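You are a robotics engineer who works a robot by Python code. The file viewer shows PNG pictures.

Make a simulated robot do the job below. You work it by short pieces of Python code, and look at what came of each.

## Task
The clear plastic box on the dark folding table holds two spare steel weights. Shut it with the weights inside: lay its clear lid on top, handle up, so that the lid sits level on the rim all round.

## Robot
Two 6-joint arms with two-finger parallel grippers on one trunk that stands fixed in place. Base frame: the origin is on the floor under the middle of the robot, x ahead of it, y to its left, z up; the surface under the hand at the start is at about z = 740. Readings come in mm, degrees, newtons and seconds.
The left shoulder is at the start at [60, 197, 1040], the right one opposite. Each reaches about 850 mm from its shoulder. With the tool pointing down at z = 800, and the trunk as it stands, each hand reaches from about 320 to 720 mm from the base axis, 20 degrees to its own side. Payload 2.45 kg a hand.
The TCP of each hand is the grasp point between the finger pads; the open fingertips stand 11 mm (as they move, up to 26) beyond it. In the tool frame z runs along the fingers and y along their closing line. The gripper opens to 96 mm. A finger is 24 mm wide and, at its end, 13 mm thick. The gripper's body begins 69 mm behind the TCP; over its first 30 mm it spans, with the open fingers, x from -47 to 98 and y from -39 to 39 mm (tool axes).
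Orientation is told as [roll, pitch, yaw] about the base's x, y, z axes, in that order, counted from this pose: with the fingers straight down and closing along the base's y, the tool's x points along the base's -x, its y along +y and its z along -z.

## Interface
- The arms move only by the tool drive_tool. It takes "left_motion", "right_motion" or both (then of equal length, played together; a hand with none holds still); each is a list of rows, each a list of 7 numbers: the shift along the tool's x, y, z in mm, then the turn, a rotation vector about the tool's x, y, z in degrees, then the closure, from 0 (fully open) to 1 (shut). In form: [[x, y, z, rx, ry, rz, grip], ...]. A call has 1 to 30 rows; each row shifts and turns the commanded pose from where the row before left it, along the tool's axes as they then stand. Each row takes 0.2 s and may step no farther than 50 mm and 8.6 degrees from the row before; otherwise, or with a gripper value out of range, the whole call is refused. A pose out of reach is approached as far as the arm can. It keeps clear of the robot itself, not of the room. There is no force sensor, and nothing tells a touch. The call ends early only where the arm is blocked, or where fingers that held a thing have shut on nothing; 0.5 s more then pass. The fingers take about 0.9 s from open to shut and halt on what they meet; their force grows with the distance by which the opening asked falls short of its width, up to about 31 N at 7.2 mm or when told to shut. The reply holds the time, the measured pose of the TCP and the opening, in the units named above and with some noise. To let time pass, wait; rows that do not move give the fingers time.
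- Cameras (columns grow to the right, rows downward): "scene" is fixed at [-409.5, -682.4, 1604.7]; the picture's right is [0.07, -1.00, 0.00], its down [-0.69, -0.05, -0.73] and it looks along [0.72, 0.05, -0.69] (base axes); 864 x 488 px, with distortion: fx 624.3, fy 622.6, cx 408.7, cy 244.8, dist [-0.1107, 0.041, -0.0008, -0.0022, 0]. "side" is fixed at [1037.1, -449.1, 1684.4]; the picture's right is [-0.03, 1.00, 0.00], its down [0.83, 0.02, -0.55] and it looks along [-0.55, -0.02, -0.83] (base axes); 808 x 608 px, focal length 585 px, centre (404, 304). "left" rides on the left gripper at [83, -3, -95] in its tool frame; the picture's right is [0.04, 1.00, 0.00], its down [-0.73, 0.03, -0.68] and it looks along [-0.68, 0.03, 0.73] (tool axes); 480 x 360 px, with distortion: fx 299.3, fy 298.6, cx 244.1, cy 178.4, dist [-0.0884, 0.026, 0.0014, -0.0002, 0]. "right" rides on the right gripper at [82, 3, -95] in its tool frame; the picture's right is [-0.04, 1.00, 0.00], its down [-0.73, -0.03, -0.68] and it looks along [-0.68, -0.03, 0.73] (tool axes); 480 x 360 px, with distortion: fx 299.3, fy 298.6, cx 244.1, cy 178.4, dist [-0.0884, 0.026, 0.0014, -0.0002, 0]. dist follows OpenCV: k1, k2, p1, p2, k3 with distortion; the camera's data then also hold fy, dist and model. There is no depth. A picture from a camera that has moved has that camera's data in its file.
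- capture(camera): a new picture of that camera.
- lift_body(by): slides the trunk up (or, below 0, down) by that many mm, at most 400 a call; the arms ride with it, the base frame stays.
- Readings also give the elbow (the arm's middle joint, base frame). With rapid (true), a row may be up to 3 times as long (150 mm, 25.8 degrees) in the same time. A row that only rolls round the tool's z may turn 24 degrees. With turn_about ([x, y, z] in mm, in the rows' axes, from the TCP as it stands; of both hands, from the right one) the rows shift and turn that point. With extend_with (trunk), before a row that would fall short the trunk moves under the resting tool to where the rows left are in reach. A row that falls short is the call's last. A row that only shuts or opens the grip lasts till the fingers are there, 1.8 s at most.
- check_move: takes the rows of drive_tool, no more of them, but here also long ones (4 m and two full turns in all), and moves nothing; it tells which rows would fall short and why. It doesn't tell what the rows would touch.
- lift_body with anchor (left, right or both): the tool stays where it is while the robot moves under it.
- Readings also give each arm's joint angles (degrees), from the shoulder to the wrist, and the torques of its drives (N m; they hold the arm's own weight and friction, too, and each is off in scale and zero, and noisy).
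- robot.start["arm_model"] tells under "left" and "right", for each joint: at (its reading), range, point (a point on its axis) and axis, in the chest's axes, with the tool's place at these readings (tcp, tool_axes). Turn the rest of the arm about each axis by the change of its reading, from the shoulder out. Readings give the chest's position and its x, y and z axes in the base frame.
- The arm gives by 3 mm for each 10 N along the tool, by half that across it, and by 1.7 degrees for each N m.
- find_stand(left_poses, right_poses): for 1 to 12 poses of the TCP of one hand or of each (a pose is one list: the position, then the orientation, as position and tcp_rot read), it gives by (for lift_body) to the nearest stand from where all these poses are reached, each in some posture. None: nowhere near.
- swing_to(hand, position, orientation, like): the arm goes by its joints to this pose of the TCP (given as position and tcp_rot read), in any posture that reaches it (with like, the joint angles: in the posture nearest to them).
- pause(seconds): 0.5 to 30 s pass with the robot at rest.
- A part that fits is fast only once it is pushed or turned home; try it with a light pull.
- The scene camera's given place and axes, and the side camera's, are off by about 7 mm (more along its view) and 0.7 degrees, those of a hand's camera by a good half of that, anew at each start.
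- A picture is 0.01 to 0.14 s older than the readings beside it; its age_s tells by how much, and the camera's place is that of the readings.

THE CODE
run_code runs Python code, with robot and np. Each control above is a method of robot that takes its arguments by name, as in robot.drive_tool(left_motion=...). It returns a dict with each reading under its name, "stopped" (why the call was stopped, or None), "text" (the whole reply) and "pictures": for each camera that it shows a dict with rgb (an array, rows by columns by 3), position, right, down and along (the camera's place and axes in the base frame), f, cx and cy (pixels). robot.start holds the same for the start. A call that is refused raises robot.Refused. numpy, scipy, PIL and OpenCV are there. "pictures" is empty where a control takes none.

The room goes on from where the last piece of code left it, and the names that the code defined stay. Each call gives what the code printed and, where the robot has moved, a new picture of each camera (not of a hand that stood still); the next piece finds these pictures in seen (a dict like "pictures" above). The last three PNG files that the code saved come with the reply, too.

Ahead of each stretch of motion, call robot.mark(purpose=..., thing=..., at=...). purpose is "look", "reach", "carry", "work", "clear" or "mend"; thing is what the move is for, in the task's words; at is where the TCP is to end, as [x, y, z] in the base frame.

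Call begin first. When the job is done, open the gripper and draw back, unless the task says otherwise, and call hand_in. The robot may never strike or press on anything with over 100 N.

Request:
begin()

```text
The code runs in /workdir/runs/start0.
time_s: 0.0
left_position: [436.5, -49.4, 1015.9]
left_tcp_rot: [0.1, 0.0, -0.1]
left_grip_width: 96.2
left_joint angles: [-38.7, 37.4, 0.0, 89.4, -16.9, 66.9, 47.3]
left_joint torques: [-3.32, -14.27, -1.62, -6.79, -0.19, 0.04, 0.04]
left_elbow: [240.9, 146.8, 1318.9]
right_position: [321.4, -351.9, 999.9]
right_tcp_rot: [0.0, 0.1, -0.1]
right_grip_width: 95.9
right_joint angles: [17.6, -4.4, 0.0, 124.4, -23.2, 56.0, -5.2]
right_joint torques: [-2.06, -8.08, 0.65, -4.79, -0.06, 0.08, -0.07]
right_elbow: [71.0, -316.2, 1357.0]
trunk travel left (down, up): [-515.0, 75.0]
chest position: [0.3, -1.3, 1039.6]
chest axes: [[1.0, 0.0, -0.0004], [0.0, 1.0, 0.0], [0.0004, 0.0, 1.0]]
at 0 s; pictures: scene, right, left, side
```

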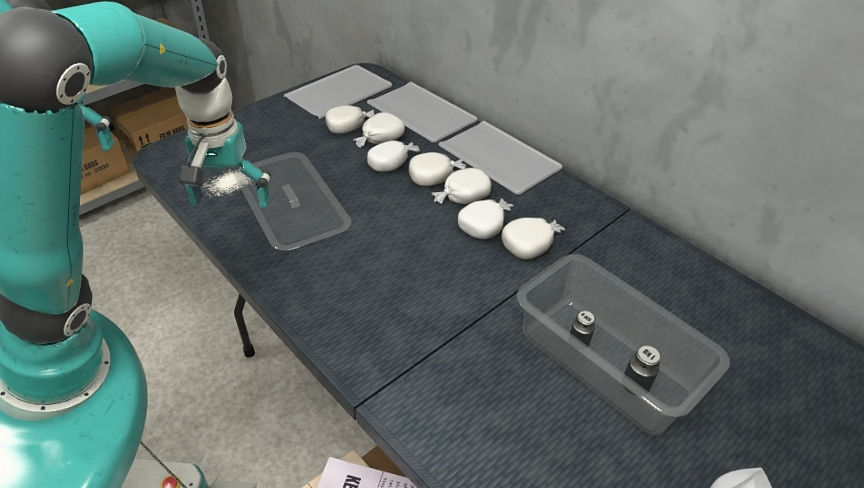

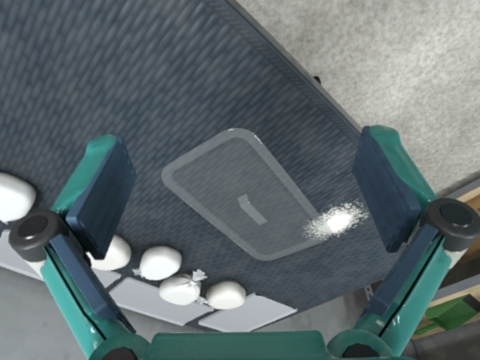

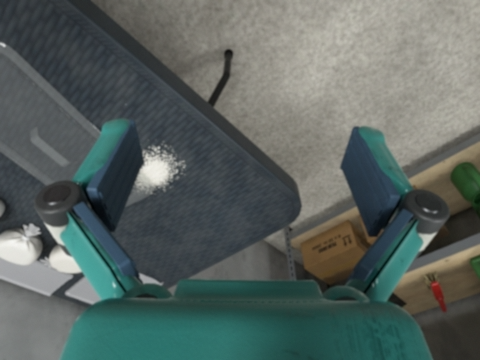

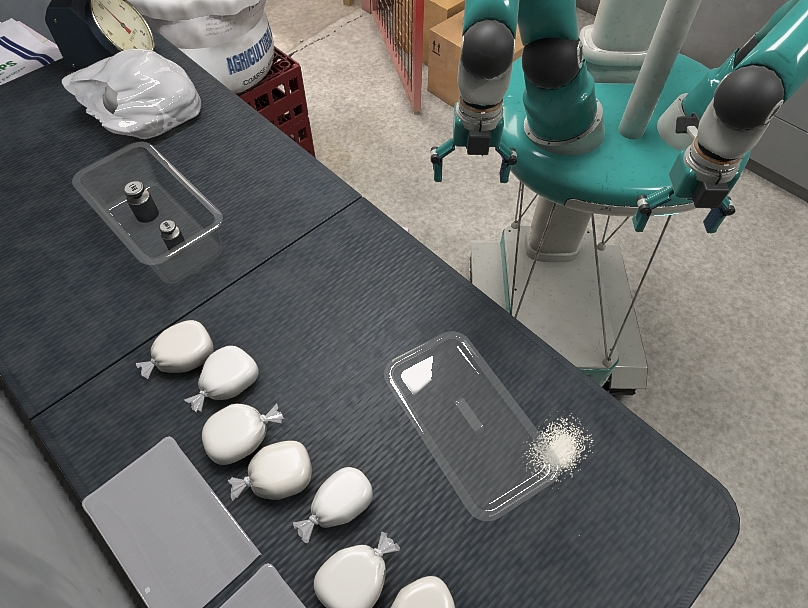

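```python
import cv2, json
from PIL import Image
S=robot.start
print(S.keys())
for k,v in S['pictures'].items():
    print(k,{a:(b if a!='rgb' else b.shape) for a,b in v.items()})
print(json.dumps(S['arm_model'],default=str))
def crop(pic,x0,y0,x1,y1,s,name,gain=1.0):
    im=pic['rgb'] if isinstance(pic,dict) else pic
    c=im[y0:y1,x0:x1]
    c=cv2.resize(c,None,fx=s,fy=s,interpolation=cv2.INTER_CUBIC)
    c=np.clip(c.astype(float)*gain,0,255).astype(np.uint8)
    Image.fromarray(c).save(name)
P0=S['pictures']
crop(P0['side'],370,310,610,540,5,'a.png',1.5)
crop(P0['side'],55,125,245,300,6,'b.png',1.5)
crop(P0['scene'],500,235,750,450,5,'c.png',1.5)
```

```text
dict_keys(['stopped', 'text', 'time_s', 'left_position', 'left_tcp_rot', 'left_grip_width', 'left_joint angles', 'left_joint torques', 'left_elbow', 'right_position', 'right_tcp_rot', 'right_grip_width', 'right_joint angles', 'right_joint torques', 'right_elbow', 'trunk travel left (down, up)', 'chest position', 'chest axes', 'pictures', 'arm_model'])
scene {'position': array([-409.5, -682.4, 1604.7]), 'right': array([ 0.0656, -0.9978,  0.    ]), 'down': array([-0.6865, -0.0452, -0.7257]), 'along': array([ 0.7242,  0.0476, -0.688 ]), 'f': 624.3, 'cx': 408.7, 'cy': 244.8, 'fy': 622.6, 'dist': array([-0.1107,  0.041 , -0.0008, -0.0022,  0.    ]), 'model': 'radial', 'age_s': 0.043, 'rgb': (488, 864, 3)}
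right {'position': array([ 238.7, -349.4, 1096.5]), 'right': array([ 4.150e-02,  9.991e-01, -7.000e-04]), 'down': array([ 0.7346, -0.03  ,  0.6779]), 'along': array([ 0.6772, -0.0287, -0.7352]), 'f': 299.3, 'cx': 244.1, 'cy': 178.4, 'fy': 298.6, 'dist': array([-0.0884,  0.026 ,  0.0014, -0.0002,  0.    ]), 'model': 'radial', 'age_s': 0.044, 'rgb': (360, 480, 3)}
left {'position': array([ 353.6,  -52.9, 1111.3]), 'right': array([-4.080e-02,  9.992e-01, -1.000e-04]), 'down': array([0.7324, 0.03  , 0.6802]), 'along': array([ 0.6797,  0.0276, -0.733 ]), 'f': 299.3, 'cx': 244.1, 'cy': 178.4, 'fy': 298.6, 'dist': array([-0.0884,  0.026 ,  0.0014, -0.0002,  0.    ]), 'model': 'radial', 'age_s': 0.039, 'rgb': (360, 480, 3)}
side {'position': array([1037.1, -449.1, 1684.4]), 'right': array([-0.0293,  0.9996,  0.    ]), 'down': array([ 0.8345,  0.0245, -0.5505]), 'along': array([-0.5503, -0.0161, -0.8348]), 'f': 585.0, 'cx': 404.0, 'cy': 304.0, 'age_s': 0.107, 'rgb': (608, 808, 3)}
{"left": {"at": [-38.7, 37.41, 0.0, 89.45, -16.9, 66.93, 47.26], "range": [[-129.0, 129.0], [-84.0, 118.0], [0.0, 0.0], [2.0, 147.0], [-164.0, 164.0], [-115.0, 115.0], [-172.0, 172.0]], "point": [[59.6, 143.0, -147.0], [59.5, 197.2, 1.5], [107.1, 188.7, 89.6], [240.1, 145.0, 280.8], [313.7, 80.6, 276.3], [434.9, -50.4, 200.4], [434.9, -50.5, 130.4]], "axis": [[-0.0004, 0.3429, 0.9394], [0.6254, 0.7331, -0.2673], [0.0, 0.0, 0.0], [0.6254, 0.7331, -0.2673], [-0.6246, 0.6757, 0.3916], [0.7344, 0.6788, 0.0002], [-0.0004, 0.0001, 1.0]], "slides": [false, false, false, false, false, false, false], "tcp": [435.0, -50.5, -21.2], "tool_axes": [[-1.0, -0.0001, -0.0004], [-0.0001, 1.0, -0.0001], [0.0004, -0.0001, -1.0]]}, "right": {"at": [17.61, -4.43, 0.0, 124.39, -23.21, 56.02, -5.19], "range": [[-129.0, 129.0],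 [-84.0, 118.0], [0.0, 0.0], [2.0, 147.0], [-164.0, 164.0], [-115.0, 115.0], [-172.0, 172.0]], "point": [[59.6, -142.9, -147.0], [59.5, -197.2, 1.5], [52.1, -229.3, 96.4], [68.5, -315.3, 316.7], [160.7, -337.7, 292.8], [320.9, -352.2, 184.4], [321.0, -352.2, 114.4]], "axis": [[0.0004, 0.3429, -0.9394], [0.3024, 0.8954, 0.3269], [0.0, 0.0, 0.0], [0.3024, 0.8954, 0.3269], [0.8261, -0.075, -0.5586], [0.0905, 0.9959, 0.0001], [0.0005, 0.0, -1.0]], "slides": [false, false, false, false, false, false, false], "tcp": [321.1, -352.2, -37.2], "tool_axes": [[-1.0, 0.0, -0.0005], [0.0, 1.0, 0.0], [0.0005, 0.0, -1.0]]}}
at 0 s; pictures: a.png, b.png, c.png
```

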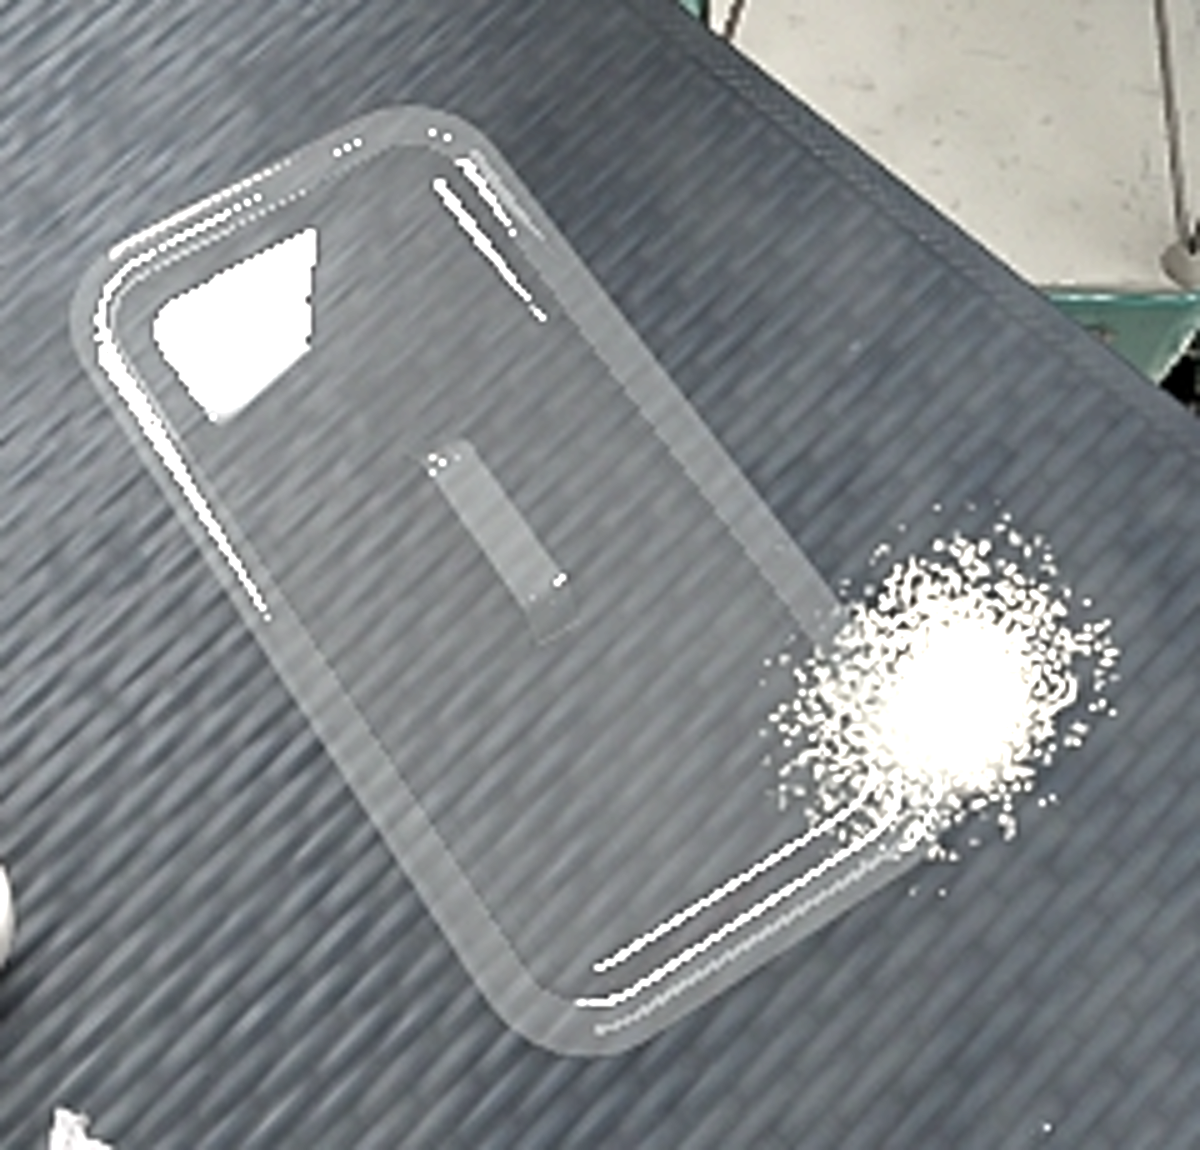

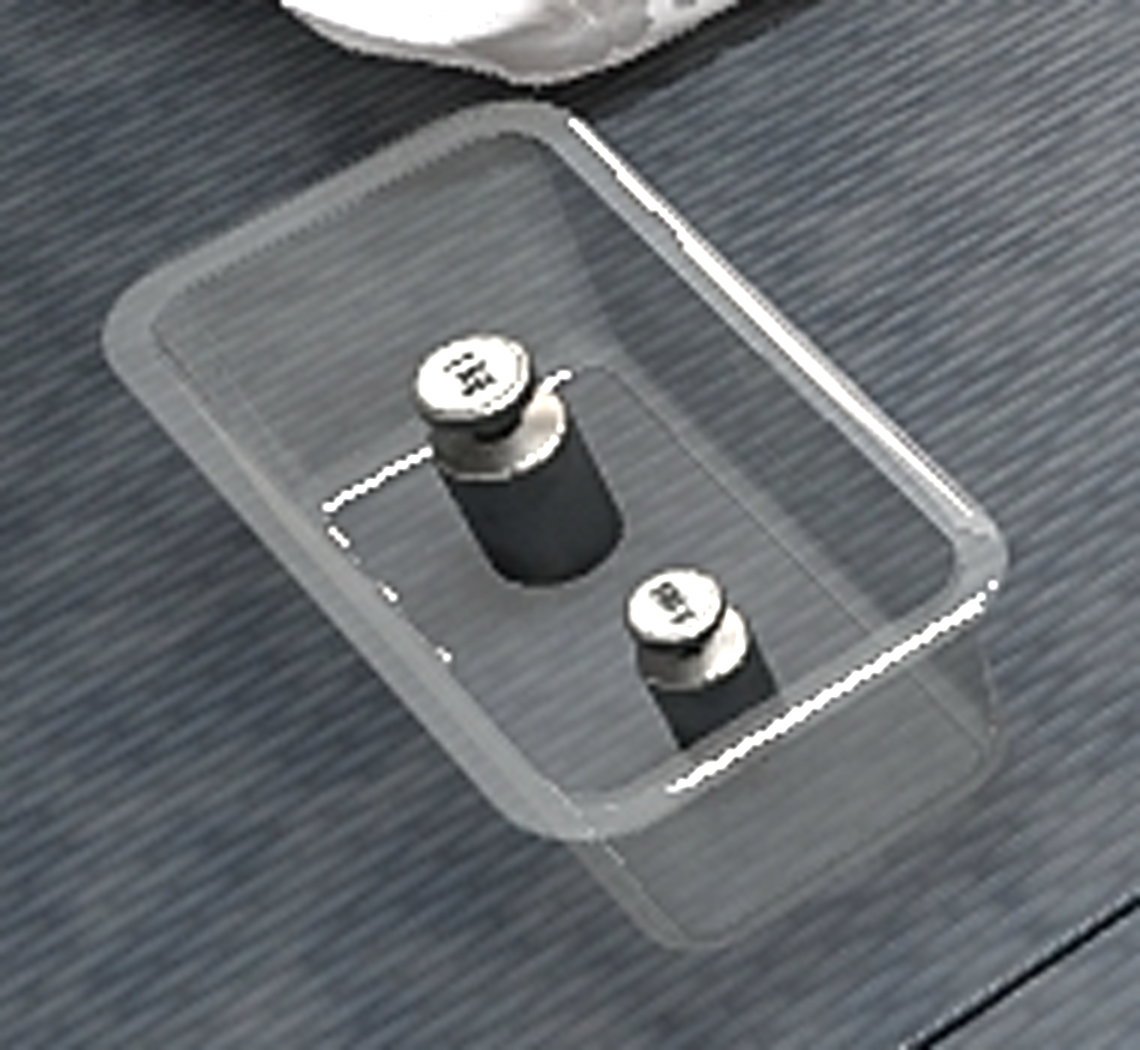

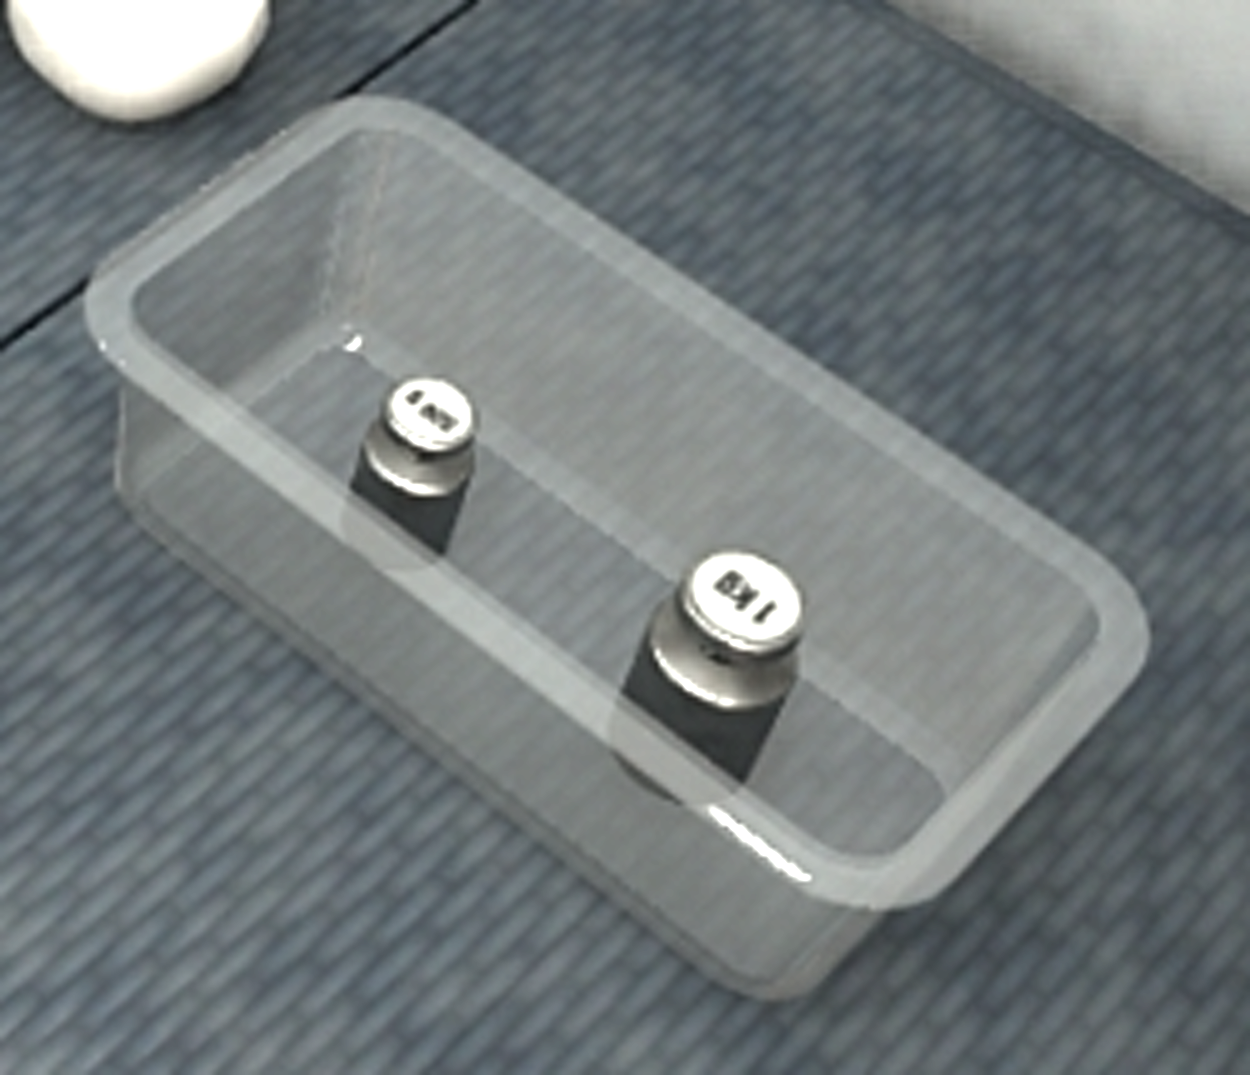

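```python
def avgcap(cam,n=6):
    ps=[robot.capture(camera=cam)['pictures'][cam] for i in range(n)]
    p=dict(ps[0]); 
    p['rgbf']=np.mean([q['rgb'].astype(np.float32) for q in ps],0)
    p['rgb']=np.clip(p['rgbf']+0.5,0,255).astype(np.uint8)
    for k in ['position','right','down','along']:
        p[k]=np.mean([q[k] for q in ps],0)
    return p
A0={c:avgcap(c) for c in ['scene','side','right','left']}
crop(A0['scene'],225,135,375,265,8,'a.png',1.6)
crop(A0['right'],145,110,375,280,5,'b.png',1.6)
crop(A0['left'],0,30,190,240,5,'c.png',1.6)
```

```text
at 0 s; pictures: a.png, b.png, c.png
```

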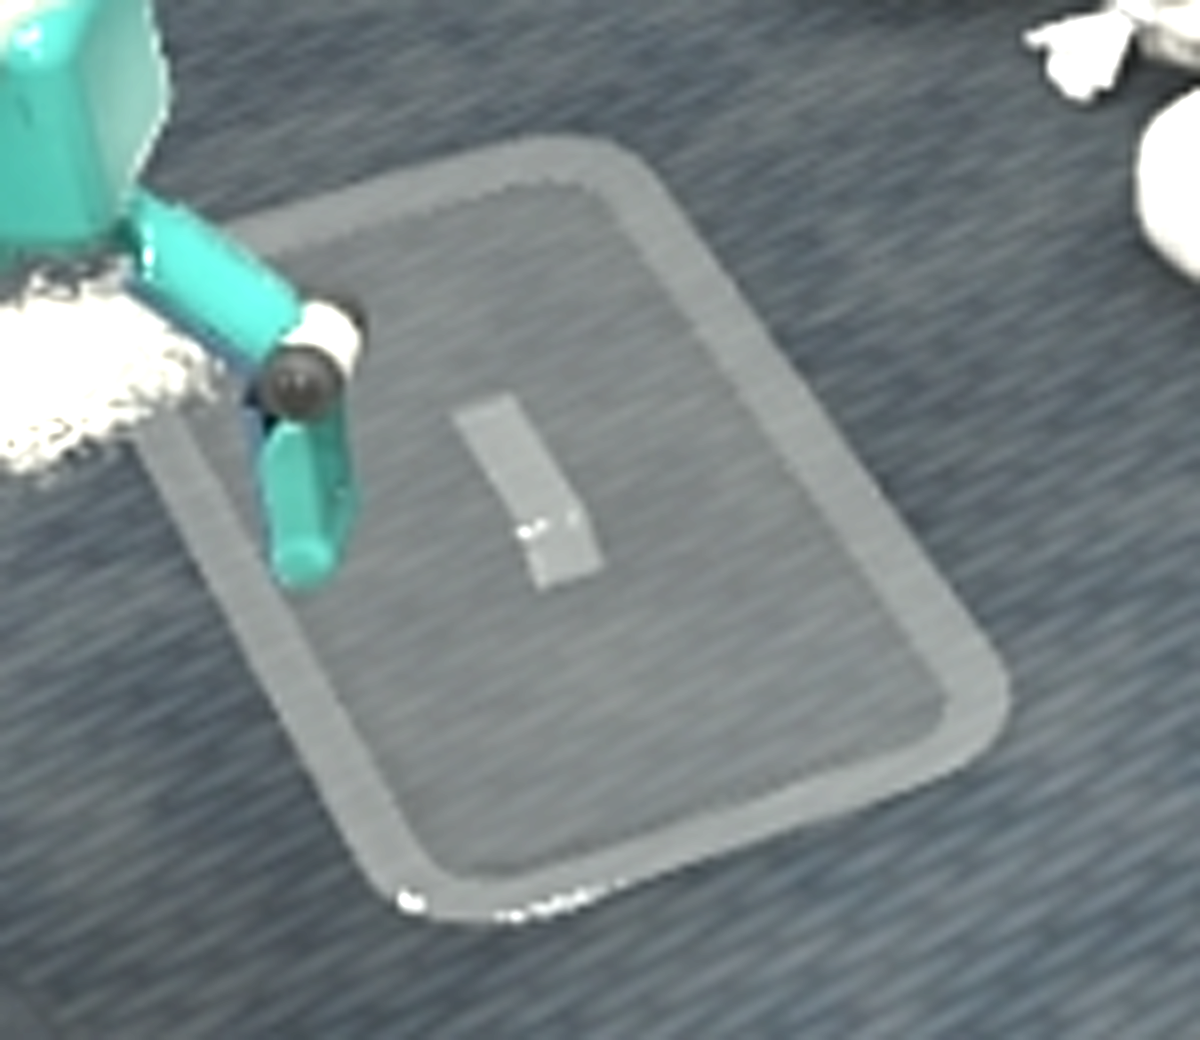

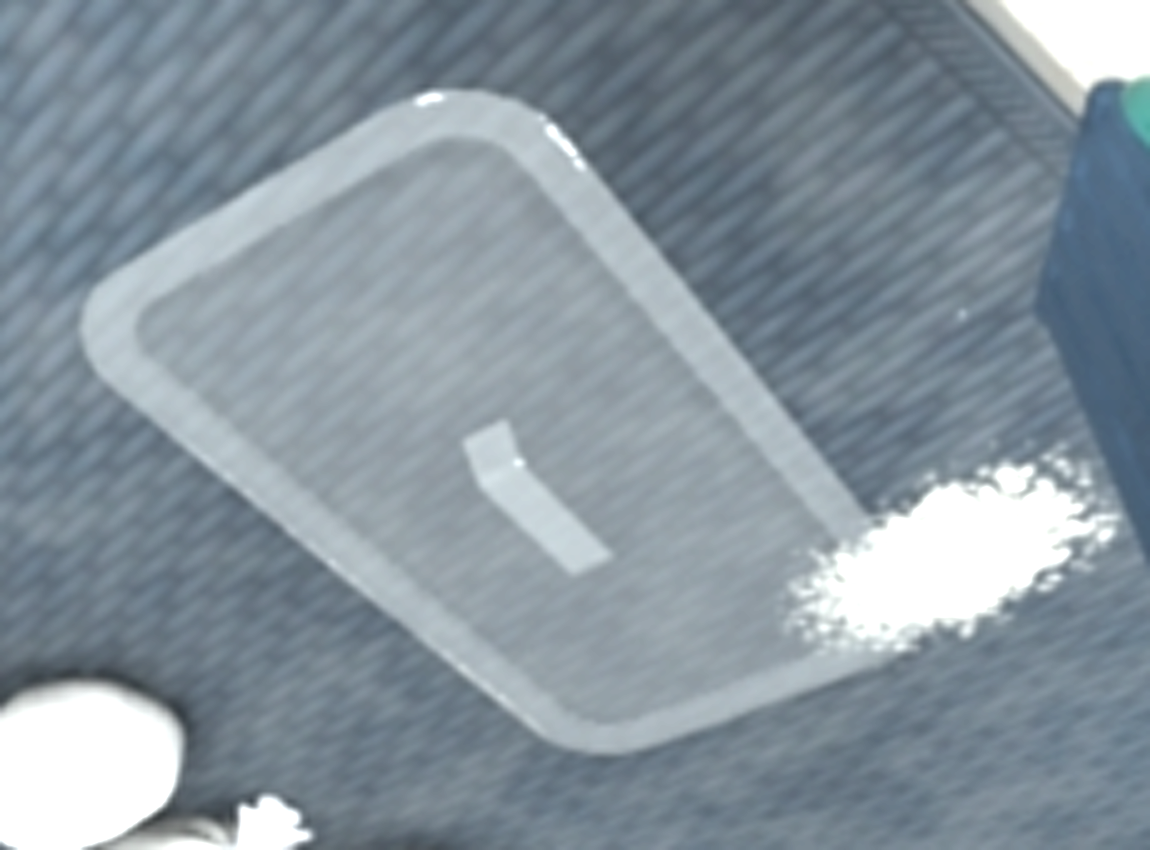

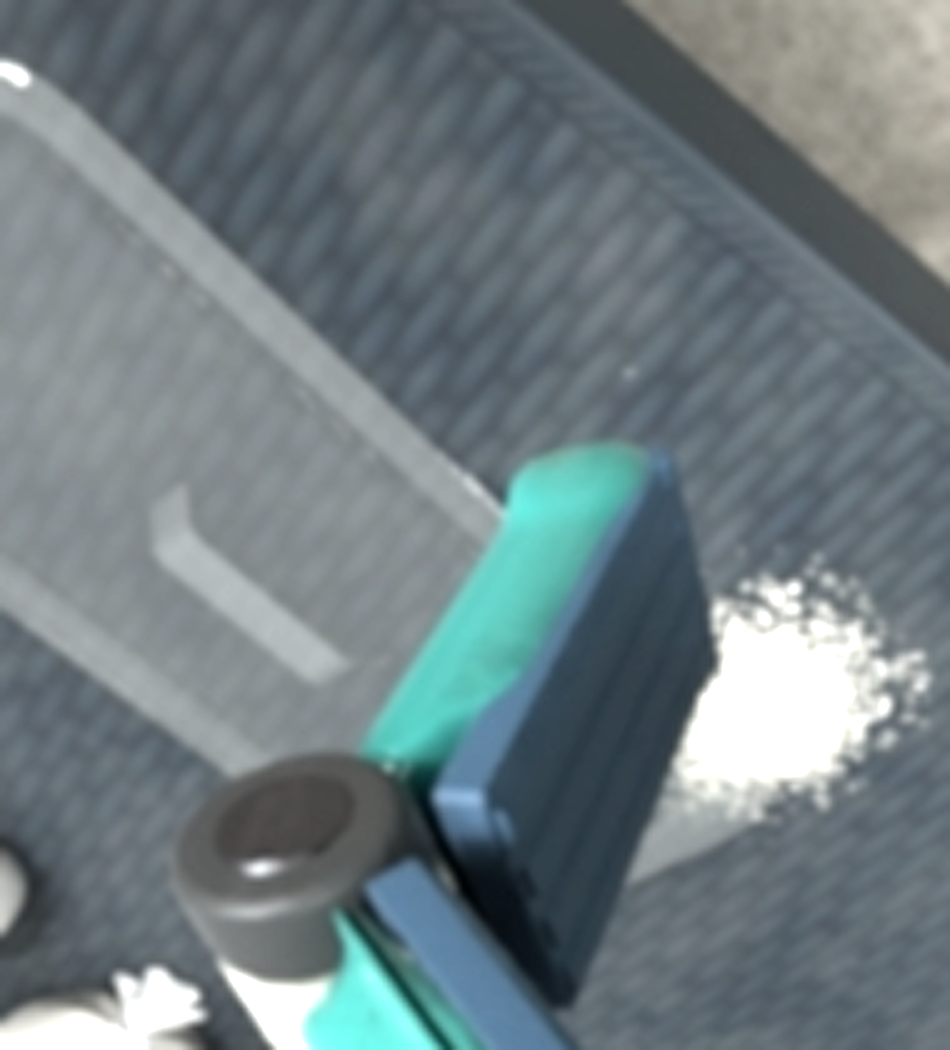

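```python
from scipy.spatial.transform import Rotation as Rot
from scipy.optimize import least_squares
from scipy import ndimage as ndi
def camR(p):
    R=np.array([p['right'],p['down'],p['along']],float)
    u,s,vt=np.linalg.svd(R); return u@vt
def K(p): return np.array([[p['f'],0,p['cx']],[0,p.get('fy',p['f']),p['cy']],[0,0,1.]])
def D(p): return np.array(p.get('dist',np.zeros(5)),float)
def proj(p,X):
    X=np.atleast_2d(np.array(X,float)); c=(X-p['position'])@camR(p).T
    x=c[:,0]/c[:,2]; y=c[:,1]/c[:,2]; k1,k2,p1,p2,k3=D(p); r2=x*x+y*y
    rad=1+k1*r2+k2*r2**2+k3*r2**3
    xd=x*rad+2*p1*x*y+p2*(r2+2*x*x); yd=y*rad+p1*(r2+2*y*y)+2*p2*x*y
    return np.stack([p['f']*xd+p['cx'],p.get('fy',p['f'])*yd+p['cy']],1)
def rays(p,uv):
    uv=np.atleast_2d(np.array(uv,float))
    n=cv2.undistortPointsIter(uv.reshape(-1,1,2),K(p),D(p),None,None,(cv2.TERM_CRITERIA_COUNT|cv2.TERM_CRITERIA_EPS,50,1e-10)).reshape(-1,2)
    d=np.c_[n,np.ones(len(n))]@camR(p); return d/np.linalg.norm(d,axis=1)[:,None]
def onz(p,uv,z):
    d=rays(p,uv); t=(z-p['position'][2])/d[:,2]; return p['position']+d*t[:,None]
def tri(obs):
    A=np.zeros((3,3));b=np.zeros(3)
    for p,uv in obs:
        d=rays(p,uv)[0]; M=np.eye(3)-np.outer(d,d); A+=M; b+=M@p['position']
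    X=np.linalg.solve(A,b)
    return X,[np.round(proj(p,X)[0]-uv,1) for p,uv in obs]
def uncrop(x0,y0,s,u,v): return np.array([x0+(u+0.5)/s-0.5,y0+(v+0.5)/s-0.5])
np.set_printoptions(precision=1,suppress=True)
sc=lambda u,v:uncrop(225,135,8,u,v); ri=lambda u,v:uncrop(145,110,5,u,v); le=lambda u,v:uncrop(0,30,5,u,v); si=lambda u,v:uncrop(370,310,5,u,v)
print('far top end',tri([(A0['scene'],sc(481,401)),(A0['right'],ri(594,566)),(A0['left'],le(332,676)),(A0['side'],si(545,590))]))
print('near top end',tri([(A0['scene'],sc(550,522)),(A0['right'],ri(500,474)),(A0['left'],le(175,543)),(A0['side'],si(452,460))]))
print('near foot',tri([(A0['scene'],sc(572,580)),(A0['right'],ri(484,430)),(A0['left'],le(168,496))]))
sc2=lambda u,v:uncrop(500,235,5,u,v); si2=lambda u,v:uncrop(55,125,6,u,v)
print('1kg',tri([(A0['scene'],sc2(745,596)),(A0['side'],si2(473,375))]))
print('500',tri([(A0['scene'],sc2(431,411)),(A0['side'],si2(674,604))]))
def ortho(p,cx,cy,z,half=220,s=2.0):
    n=int(2*half*s); g=(np.arange(n)+0.5)/s-half
    # image up = +x, image left = +y
    X,Y=np.meshgrid(cx-g,cy-g,indexing='ij')
    uv=proj(p,np.stack([X.ravel(),Y.ravel(),np.full(X.size,z)],1)).astype(np.float32)
    return cv2.remap(p['rgb'],uv[:,0].reshape(n,n),uv[:,1].reshape(n,n),cv2.INTER_CUBIC)
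g=lambda a,k=1.6:np.clip(a*float(k),0,255).astype(np.uint8)
Image.fromarray(g(np.hstack([ortho(A0[c],640,-320,745,200,1.5) for c in ['scene','side','right']]))).save('a.png')
Image.fromarray(g(np.hstack([ortho(A0[c],220,-980,840,220,1.7) for c in ['scene','side']]))).save('b.png')
```

```text
far top end (array([ 668.5, -333. ,  749.8]), [array([-0.8, -0.5]), array([-0.4, -0.6]), array([-2.1, -0.8]), array([1. , 1.4])])
near top end (array([ 619.5, -364.1,  747.5]), [array([ 0. , -0.4]), array([ 0.3, -0.7]), array([-0.9, -0.1]), array([0.3, 0.4])])
near foot (array([ 612.6, -369.8,  733. ]), [array([ 0.1, -0.4]), array([ 0.1, -0.7]), array([-0. ,  0.2])])
1kg (array([  195.8, -1024.8,   816.7]), [array([ 1.5, -0.5]), array([1.3, 0.3])])
500 (array([ 281.4, -939.4,  800.3]), [array([ 1.5, -0.5]), array([1.4, 0.3])])
at 0 s; pictures: a.png, b.png
```

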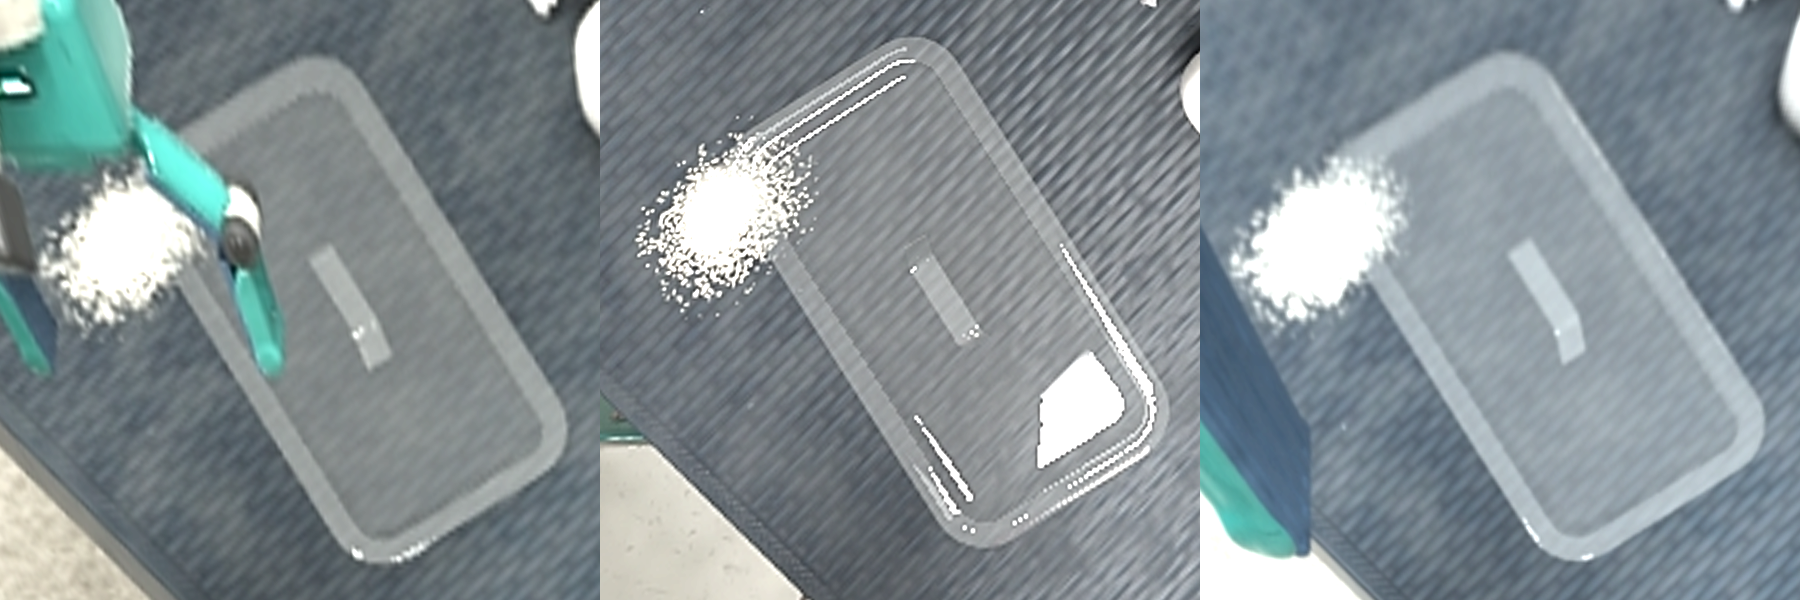

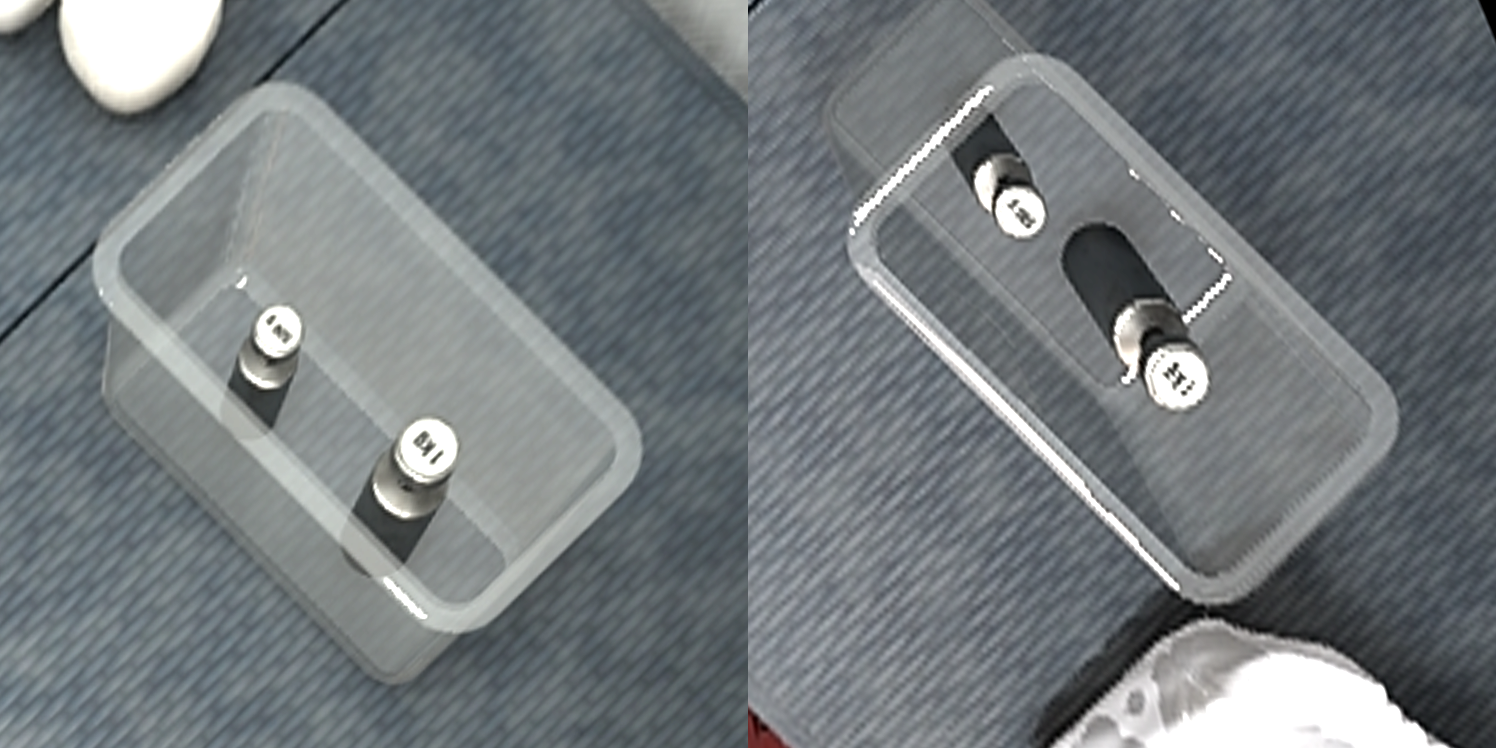

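```python
R0=np.diag([-1.,1,-1])
def rpy2R(r): return Rot.from_euler('xyz',r,degrees=True).as_matrix()@R0
def R2rpy(R): return Rot.from_matrix(R@R0.T).as_euler('xyz',degrees=True)
def toolR(head,tilt,camup=True):
    h=np.radians(head);t=np.radians(tilt)
    z=np.array([np.cos(h)*np.sin(t),np.sin(h)*np.sin(t),-np.cos(t)])
    x=np.array([np.cos(h)*np.cos(t),np.sin(h)*np.cos(t),np.sin(t)])*(1 if camup else -1)
    return np.stack([x,np.cross(z,x),z],1)
for head,tilt in [(-135,0),(-135,60),(-45,60),(-45,70),(-78,50),(-78,60),(-78,70)]:
    r=robot.find_stand(right_poses=[[229,-985,850]+list(map(float,R2rpy(toolR(head,tilt))))])
    print(head,tilt,r['text'])
Image.fromarray(g(np.hstack([ortho(A0[c],450,-600,735,750,0.55) for c in ['scene','side']]),1.4)).save('a.png')
crop(A0['scene'],0,0,864,488,2,'b.png',1.3)
crop(A0['side'],0,0,808,608,2,'c.png',1.3)
```

```text
-135 0 by: None
-135 60 by: None
-45 60 by: None
-45 70 by: None
-78 50 by: None
-78 60 by: None
-78 70 by: None
at 0 s; pictures: scene, side, a.png, b.png, c.png
```

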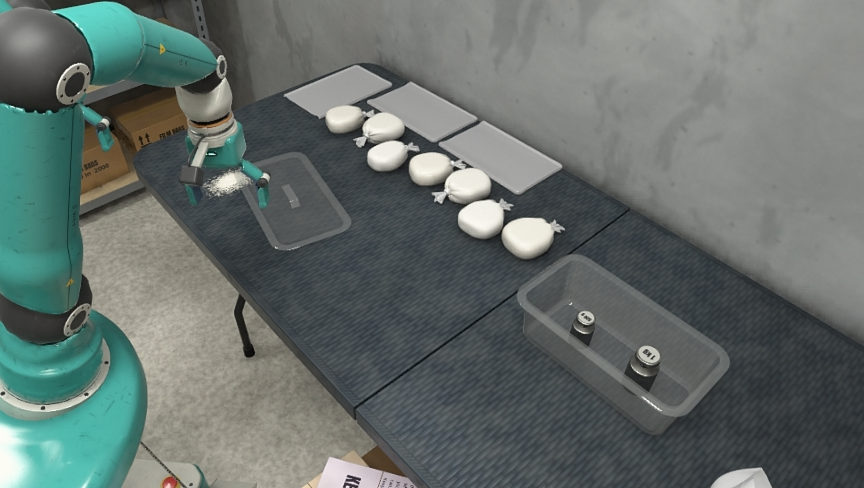

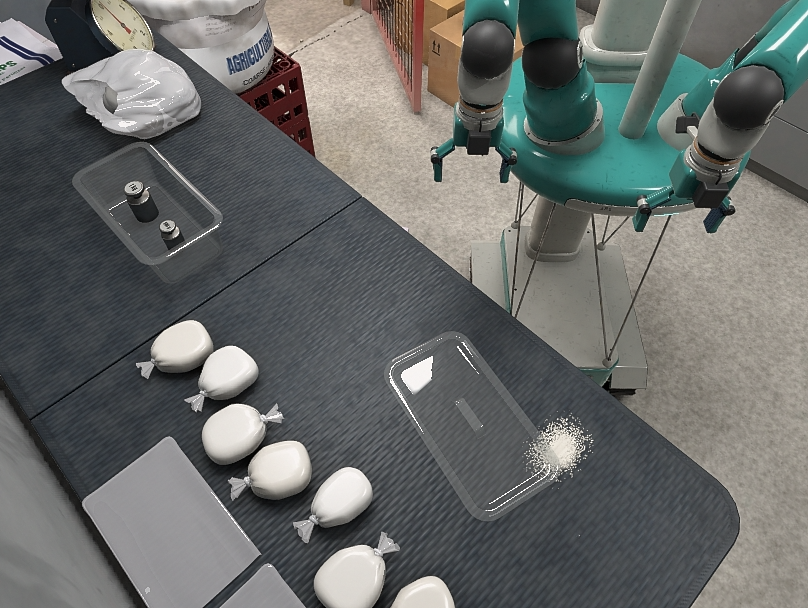

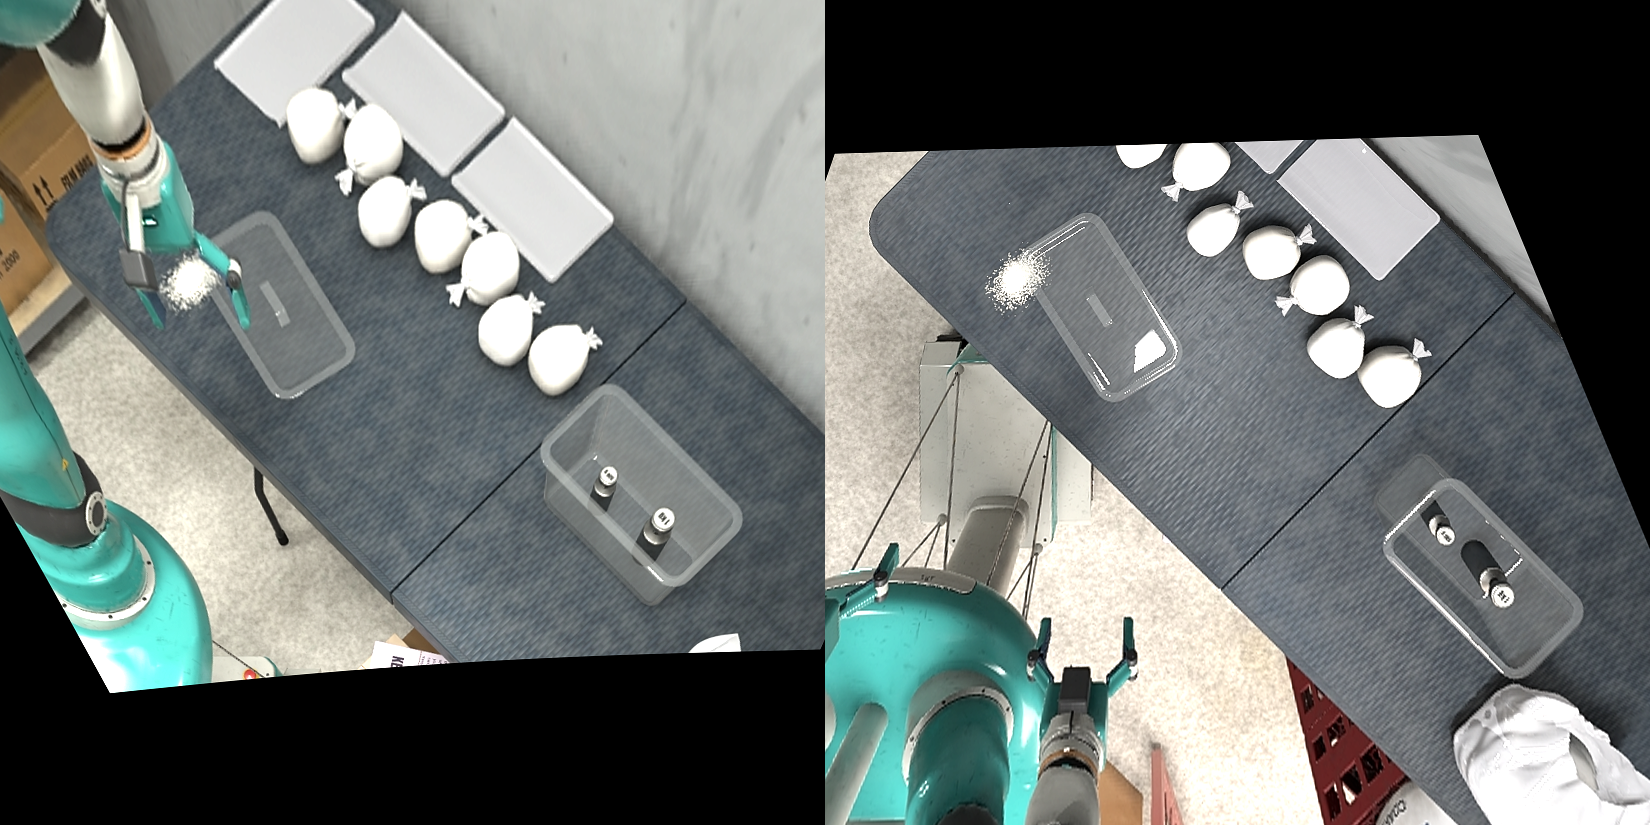

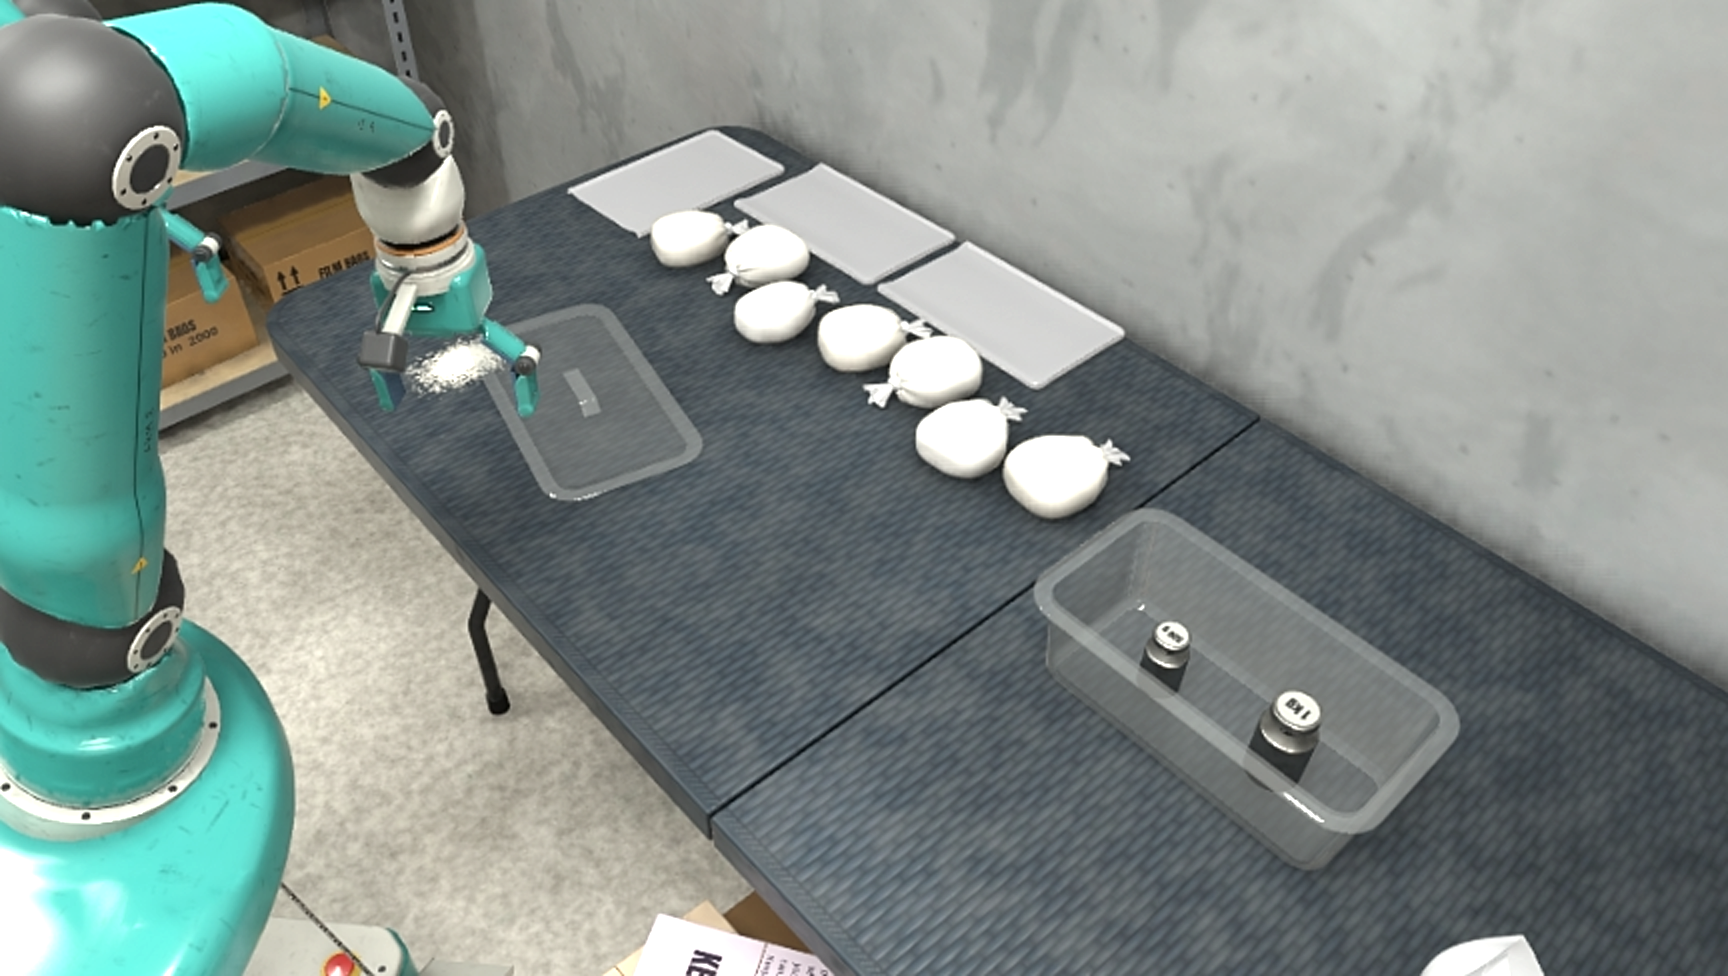

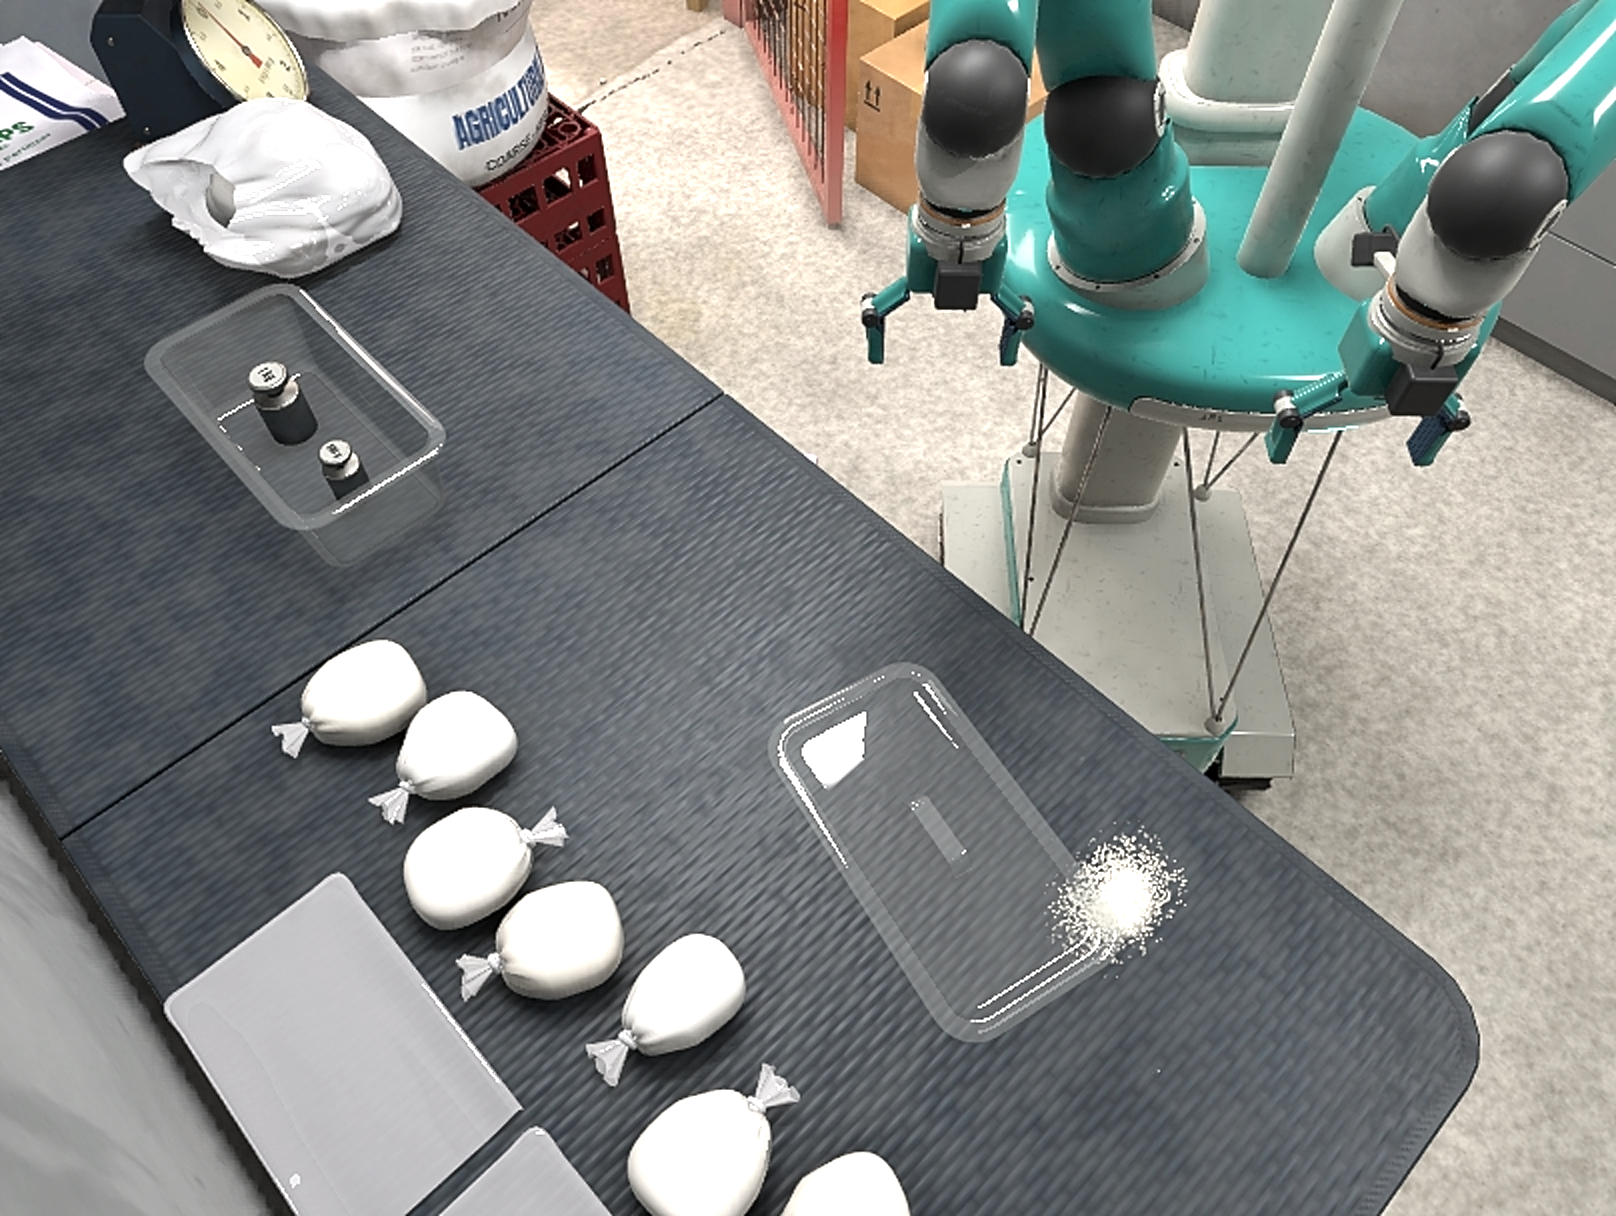

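```python
AM=S['arm_model']; CH=np.array(S['chest position'])
def fk(q,hand='right',chest=None,full=False):
    m=AM[hand]; chest=CH if chest is None else chest
    R=np.eye(3); t=np.zeros(3); pts=[]
    for i in range(7):
        a=np.array(m['axis'][i]); p=np.array(m['point'][i])
        pts.append(R@p+t+chest)
        if np.linalg.norm(a)<0.5: continue
        Ri=Rot.from_rotvec(a/np.linalg.norm(a)*np.radians(q[i]-m['at'][i])).as_matrix()
        t=R@(p-Ri@p)+t; R=R@Ri
    P=R@np.array(m['tcp'])+t+chest; Rt=R@np.array(m['tool_axes']).T
    return (P,Rt,pts) if full else (P,Rt)
idx=[0,1,3,4,5,6]
def ik(P,Rt,q0,hand='right',chest=None):
    rg=np.array(AM[hand]['range'])[idx]
    def f(x):
        q=np.zeros(7);q[idx]=x; p,r=fk(q,hand,chest)
        return np.r_[p-P,200*Rot.from_matrix(r@Rt.T).as_rotvec()]
    s=least_squares(f,np.clip(np.array(q0,float)[idx],rg[:,0]+.1,rg[:,1]-.1),bounds=(rg[:,0],rg[:,1]))
    q=np.zeros(7);q[idx]=s.x
    return q,np.linalg.norm(s.fun)
q0=np.array(S['right_joint angles'])
for e in [2,10,20,30,40,50,60]:
    q=q0.copy();q[3]=e; P,R,pts=fk(q,full=True); print(e,np.linalg.norm(pts[5]-pts[1]))
for head,tilt in [(-135,60),(-45,60),(-45,70),(-78,50),(-78,60),(-78,70)]:
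    print(head,tilt,ik(np.array([229,-985,850]),toolR(head,tilt),[70,40,0,40,0,30,0]))
for d in [600,650,700,740,760,780,800]:
    h=np.radians(-78)
    r=robot.find_stand(right_poses=[[60+d*np.cos(h),-198+d*np.sin(h),850]+list(map(float,R2rpy(toolR(-78,60))))])
    r2=robot.find_stand(right_poses=[[60+d*np.cos(h),-198+d*np.sin(h),850]+list(map(float,R2rpy(toolR(-78,60,False))))])
    print(d,r['text'],r2['text'])
crop(A0['side'],410,10,750,250,4,'a.png',1.2)
crop(A0['scene'],150,30,300,220,6,'b.png',1.2)
```

```text
2 621.142976111221
10 623.8375485514745
20 622.9584633076718
30 617.3682266742583
40 607.1102086507406
50 592.2640733721664
60 572.9453178953523
-135 60 (array([ 66.4,  72.9,   0. ,  13.1, -73.6,  51.7, -86.1]), np.float64(71.0432956136089))
-45 60 (array([ 86.1,  71.6,   0. ,  13.2,  60.5,  36.3, 102. ]), np.float64(26.00564363610227))
-45 70 (array([87.2, 74.4,  0. , 13.2, 79.7, 36.4, 85.4]), np.float64(21.054795739864613))
-78 50 (array([ 76.4,  66.1,   0. ,  20.6, 164. , -22.2,  11.6]), np.float64(15.024060807685313))
-78 60 (array([ 77.6,  64.3,   0. ,  29.5, 164. ,  -6.8,  12. ]), np.float64(0.19909726773460662))
-78 70 (array([ 77.9,  63. ,   0. ,  39.8,   4. , -12.5, 172. ]), np.float64(0.06408488038542244))
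600 by: -100.0 by: 0.0
650 by: 0.0 by: 0.0
700 by: -100.0 by: -100.0
740 by: -100.0 by: -100.0
760 by: 0.0 by: 0.0
780 by: -100.0 by: -100.0
800 by: None by: None
at 0 s; pictures: scene, side, a.png, b.png
```

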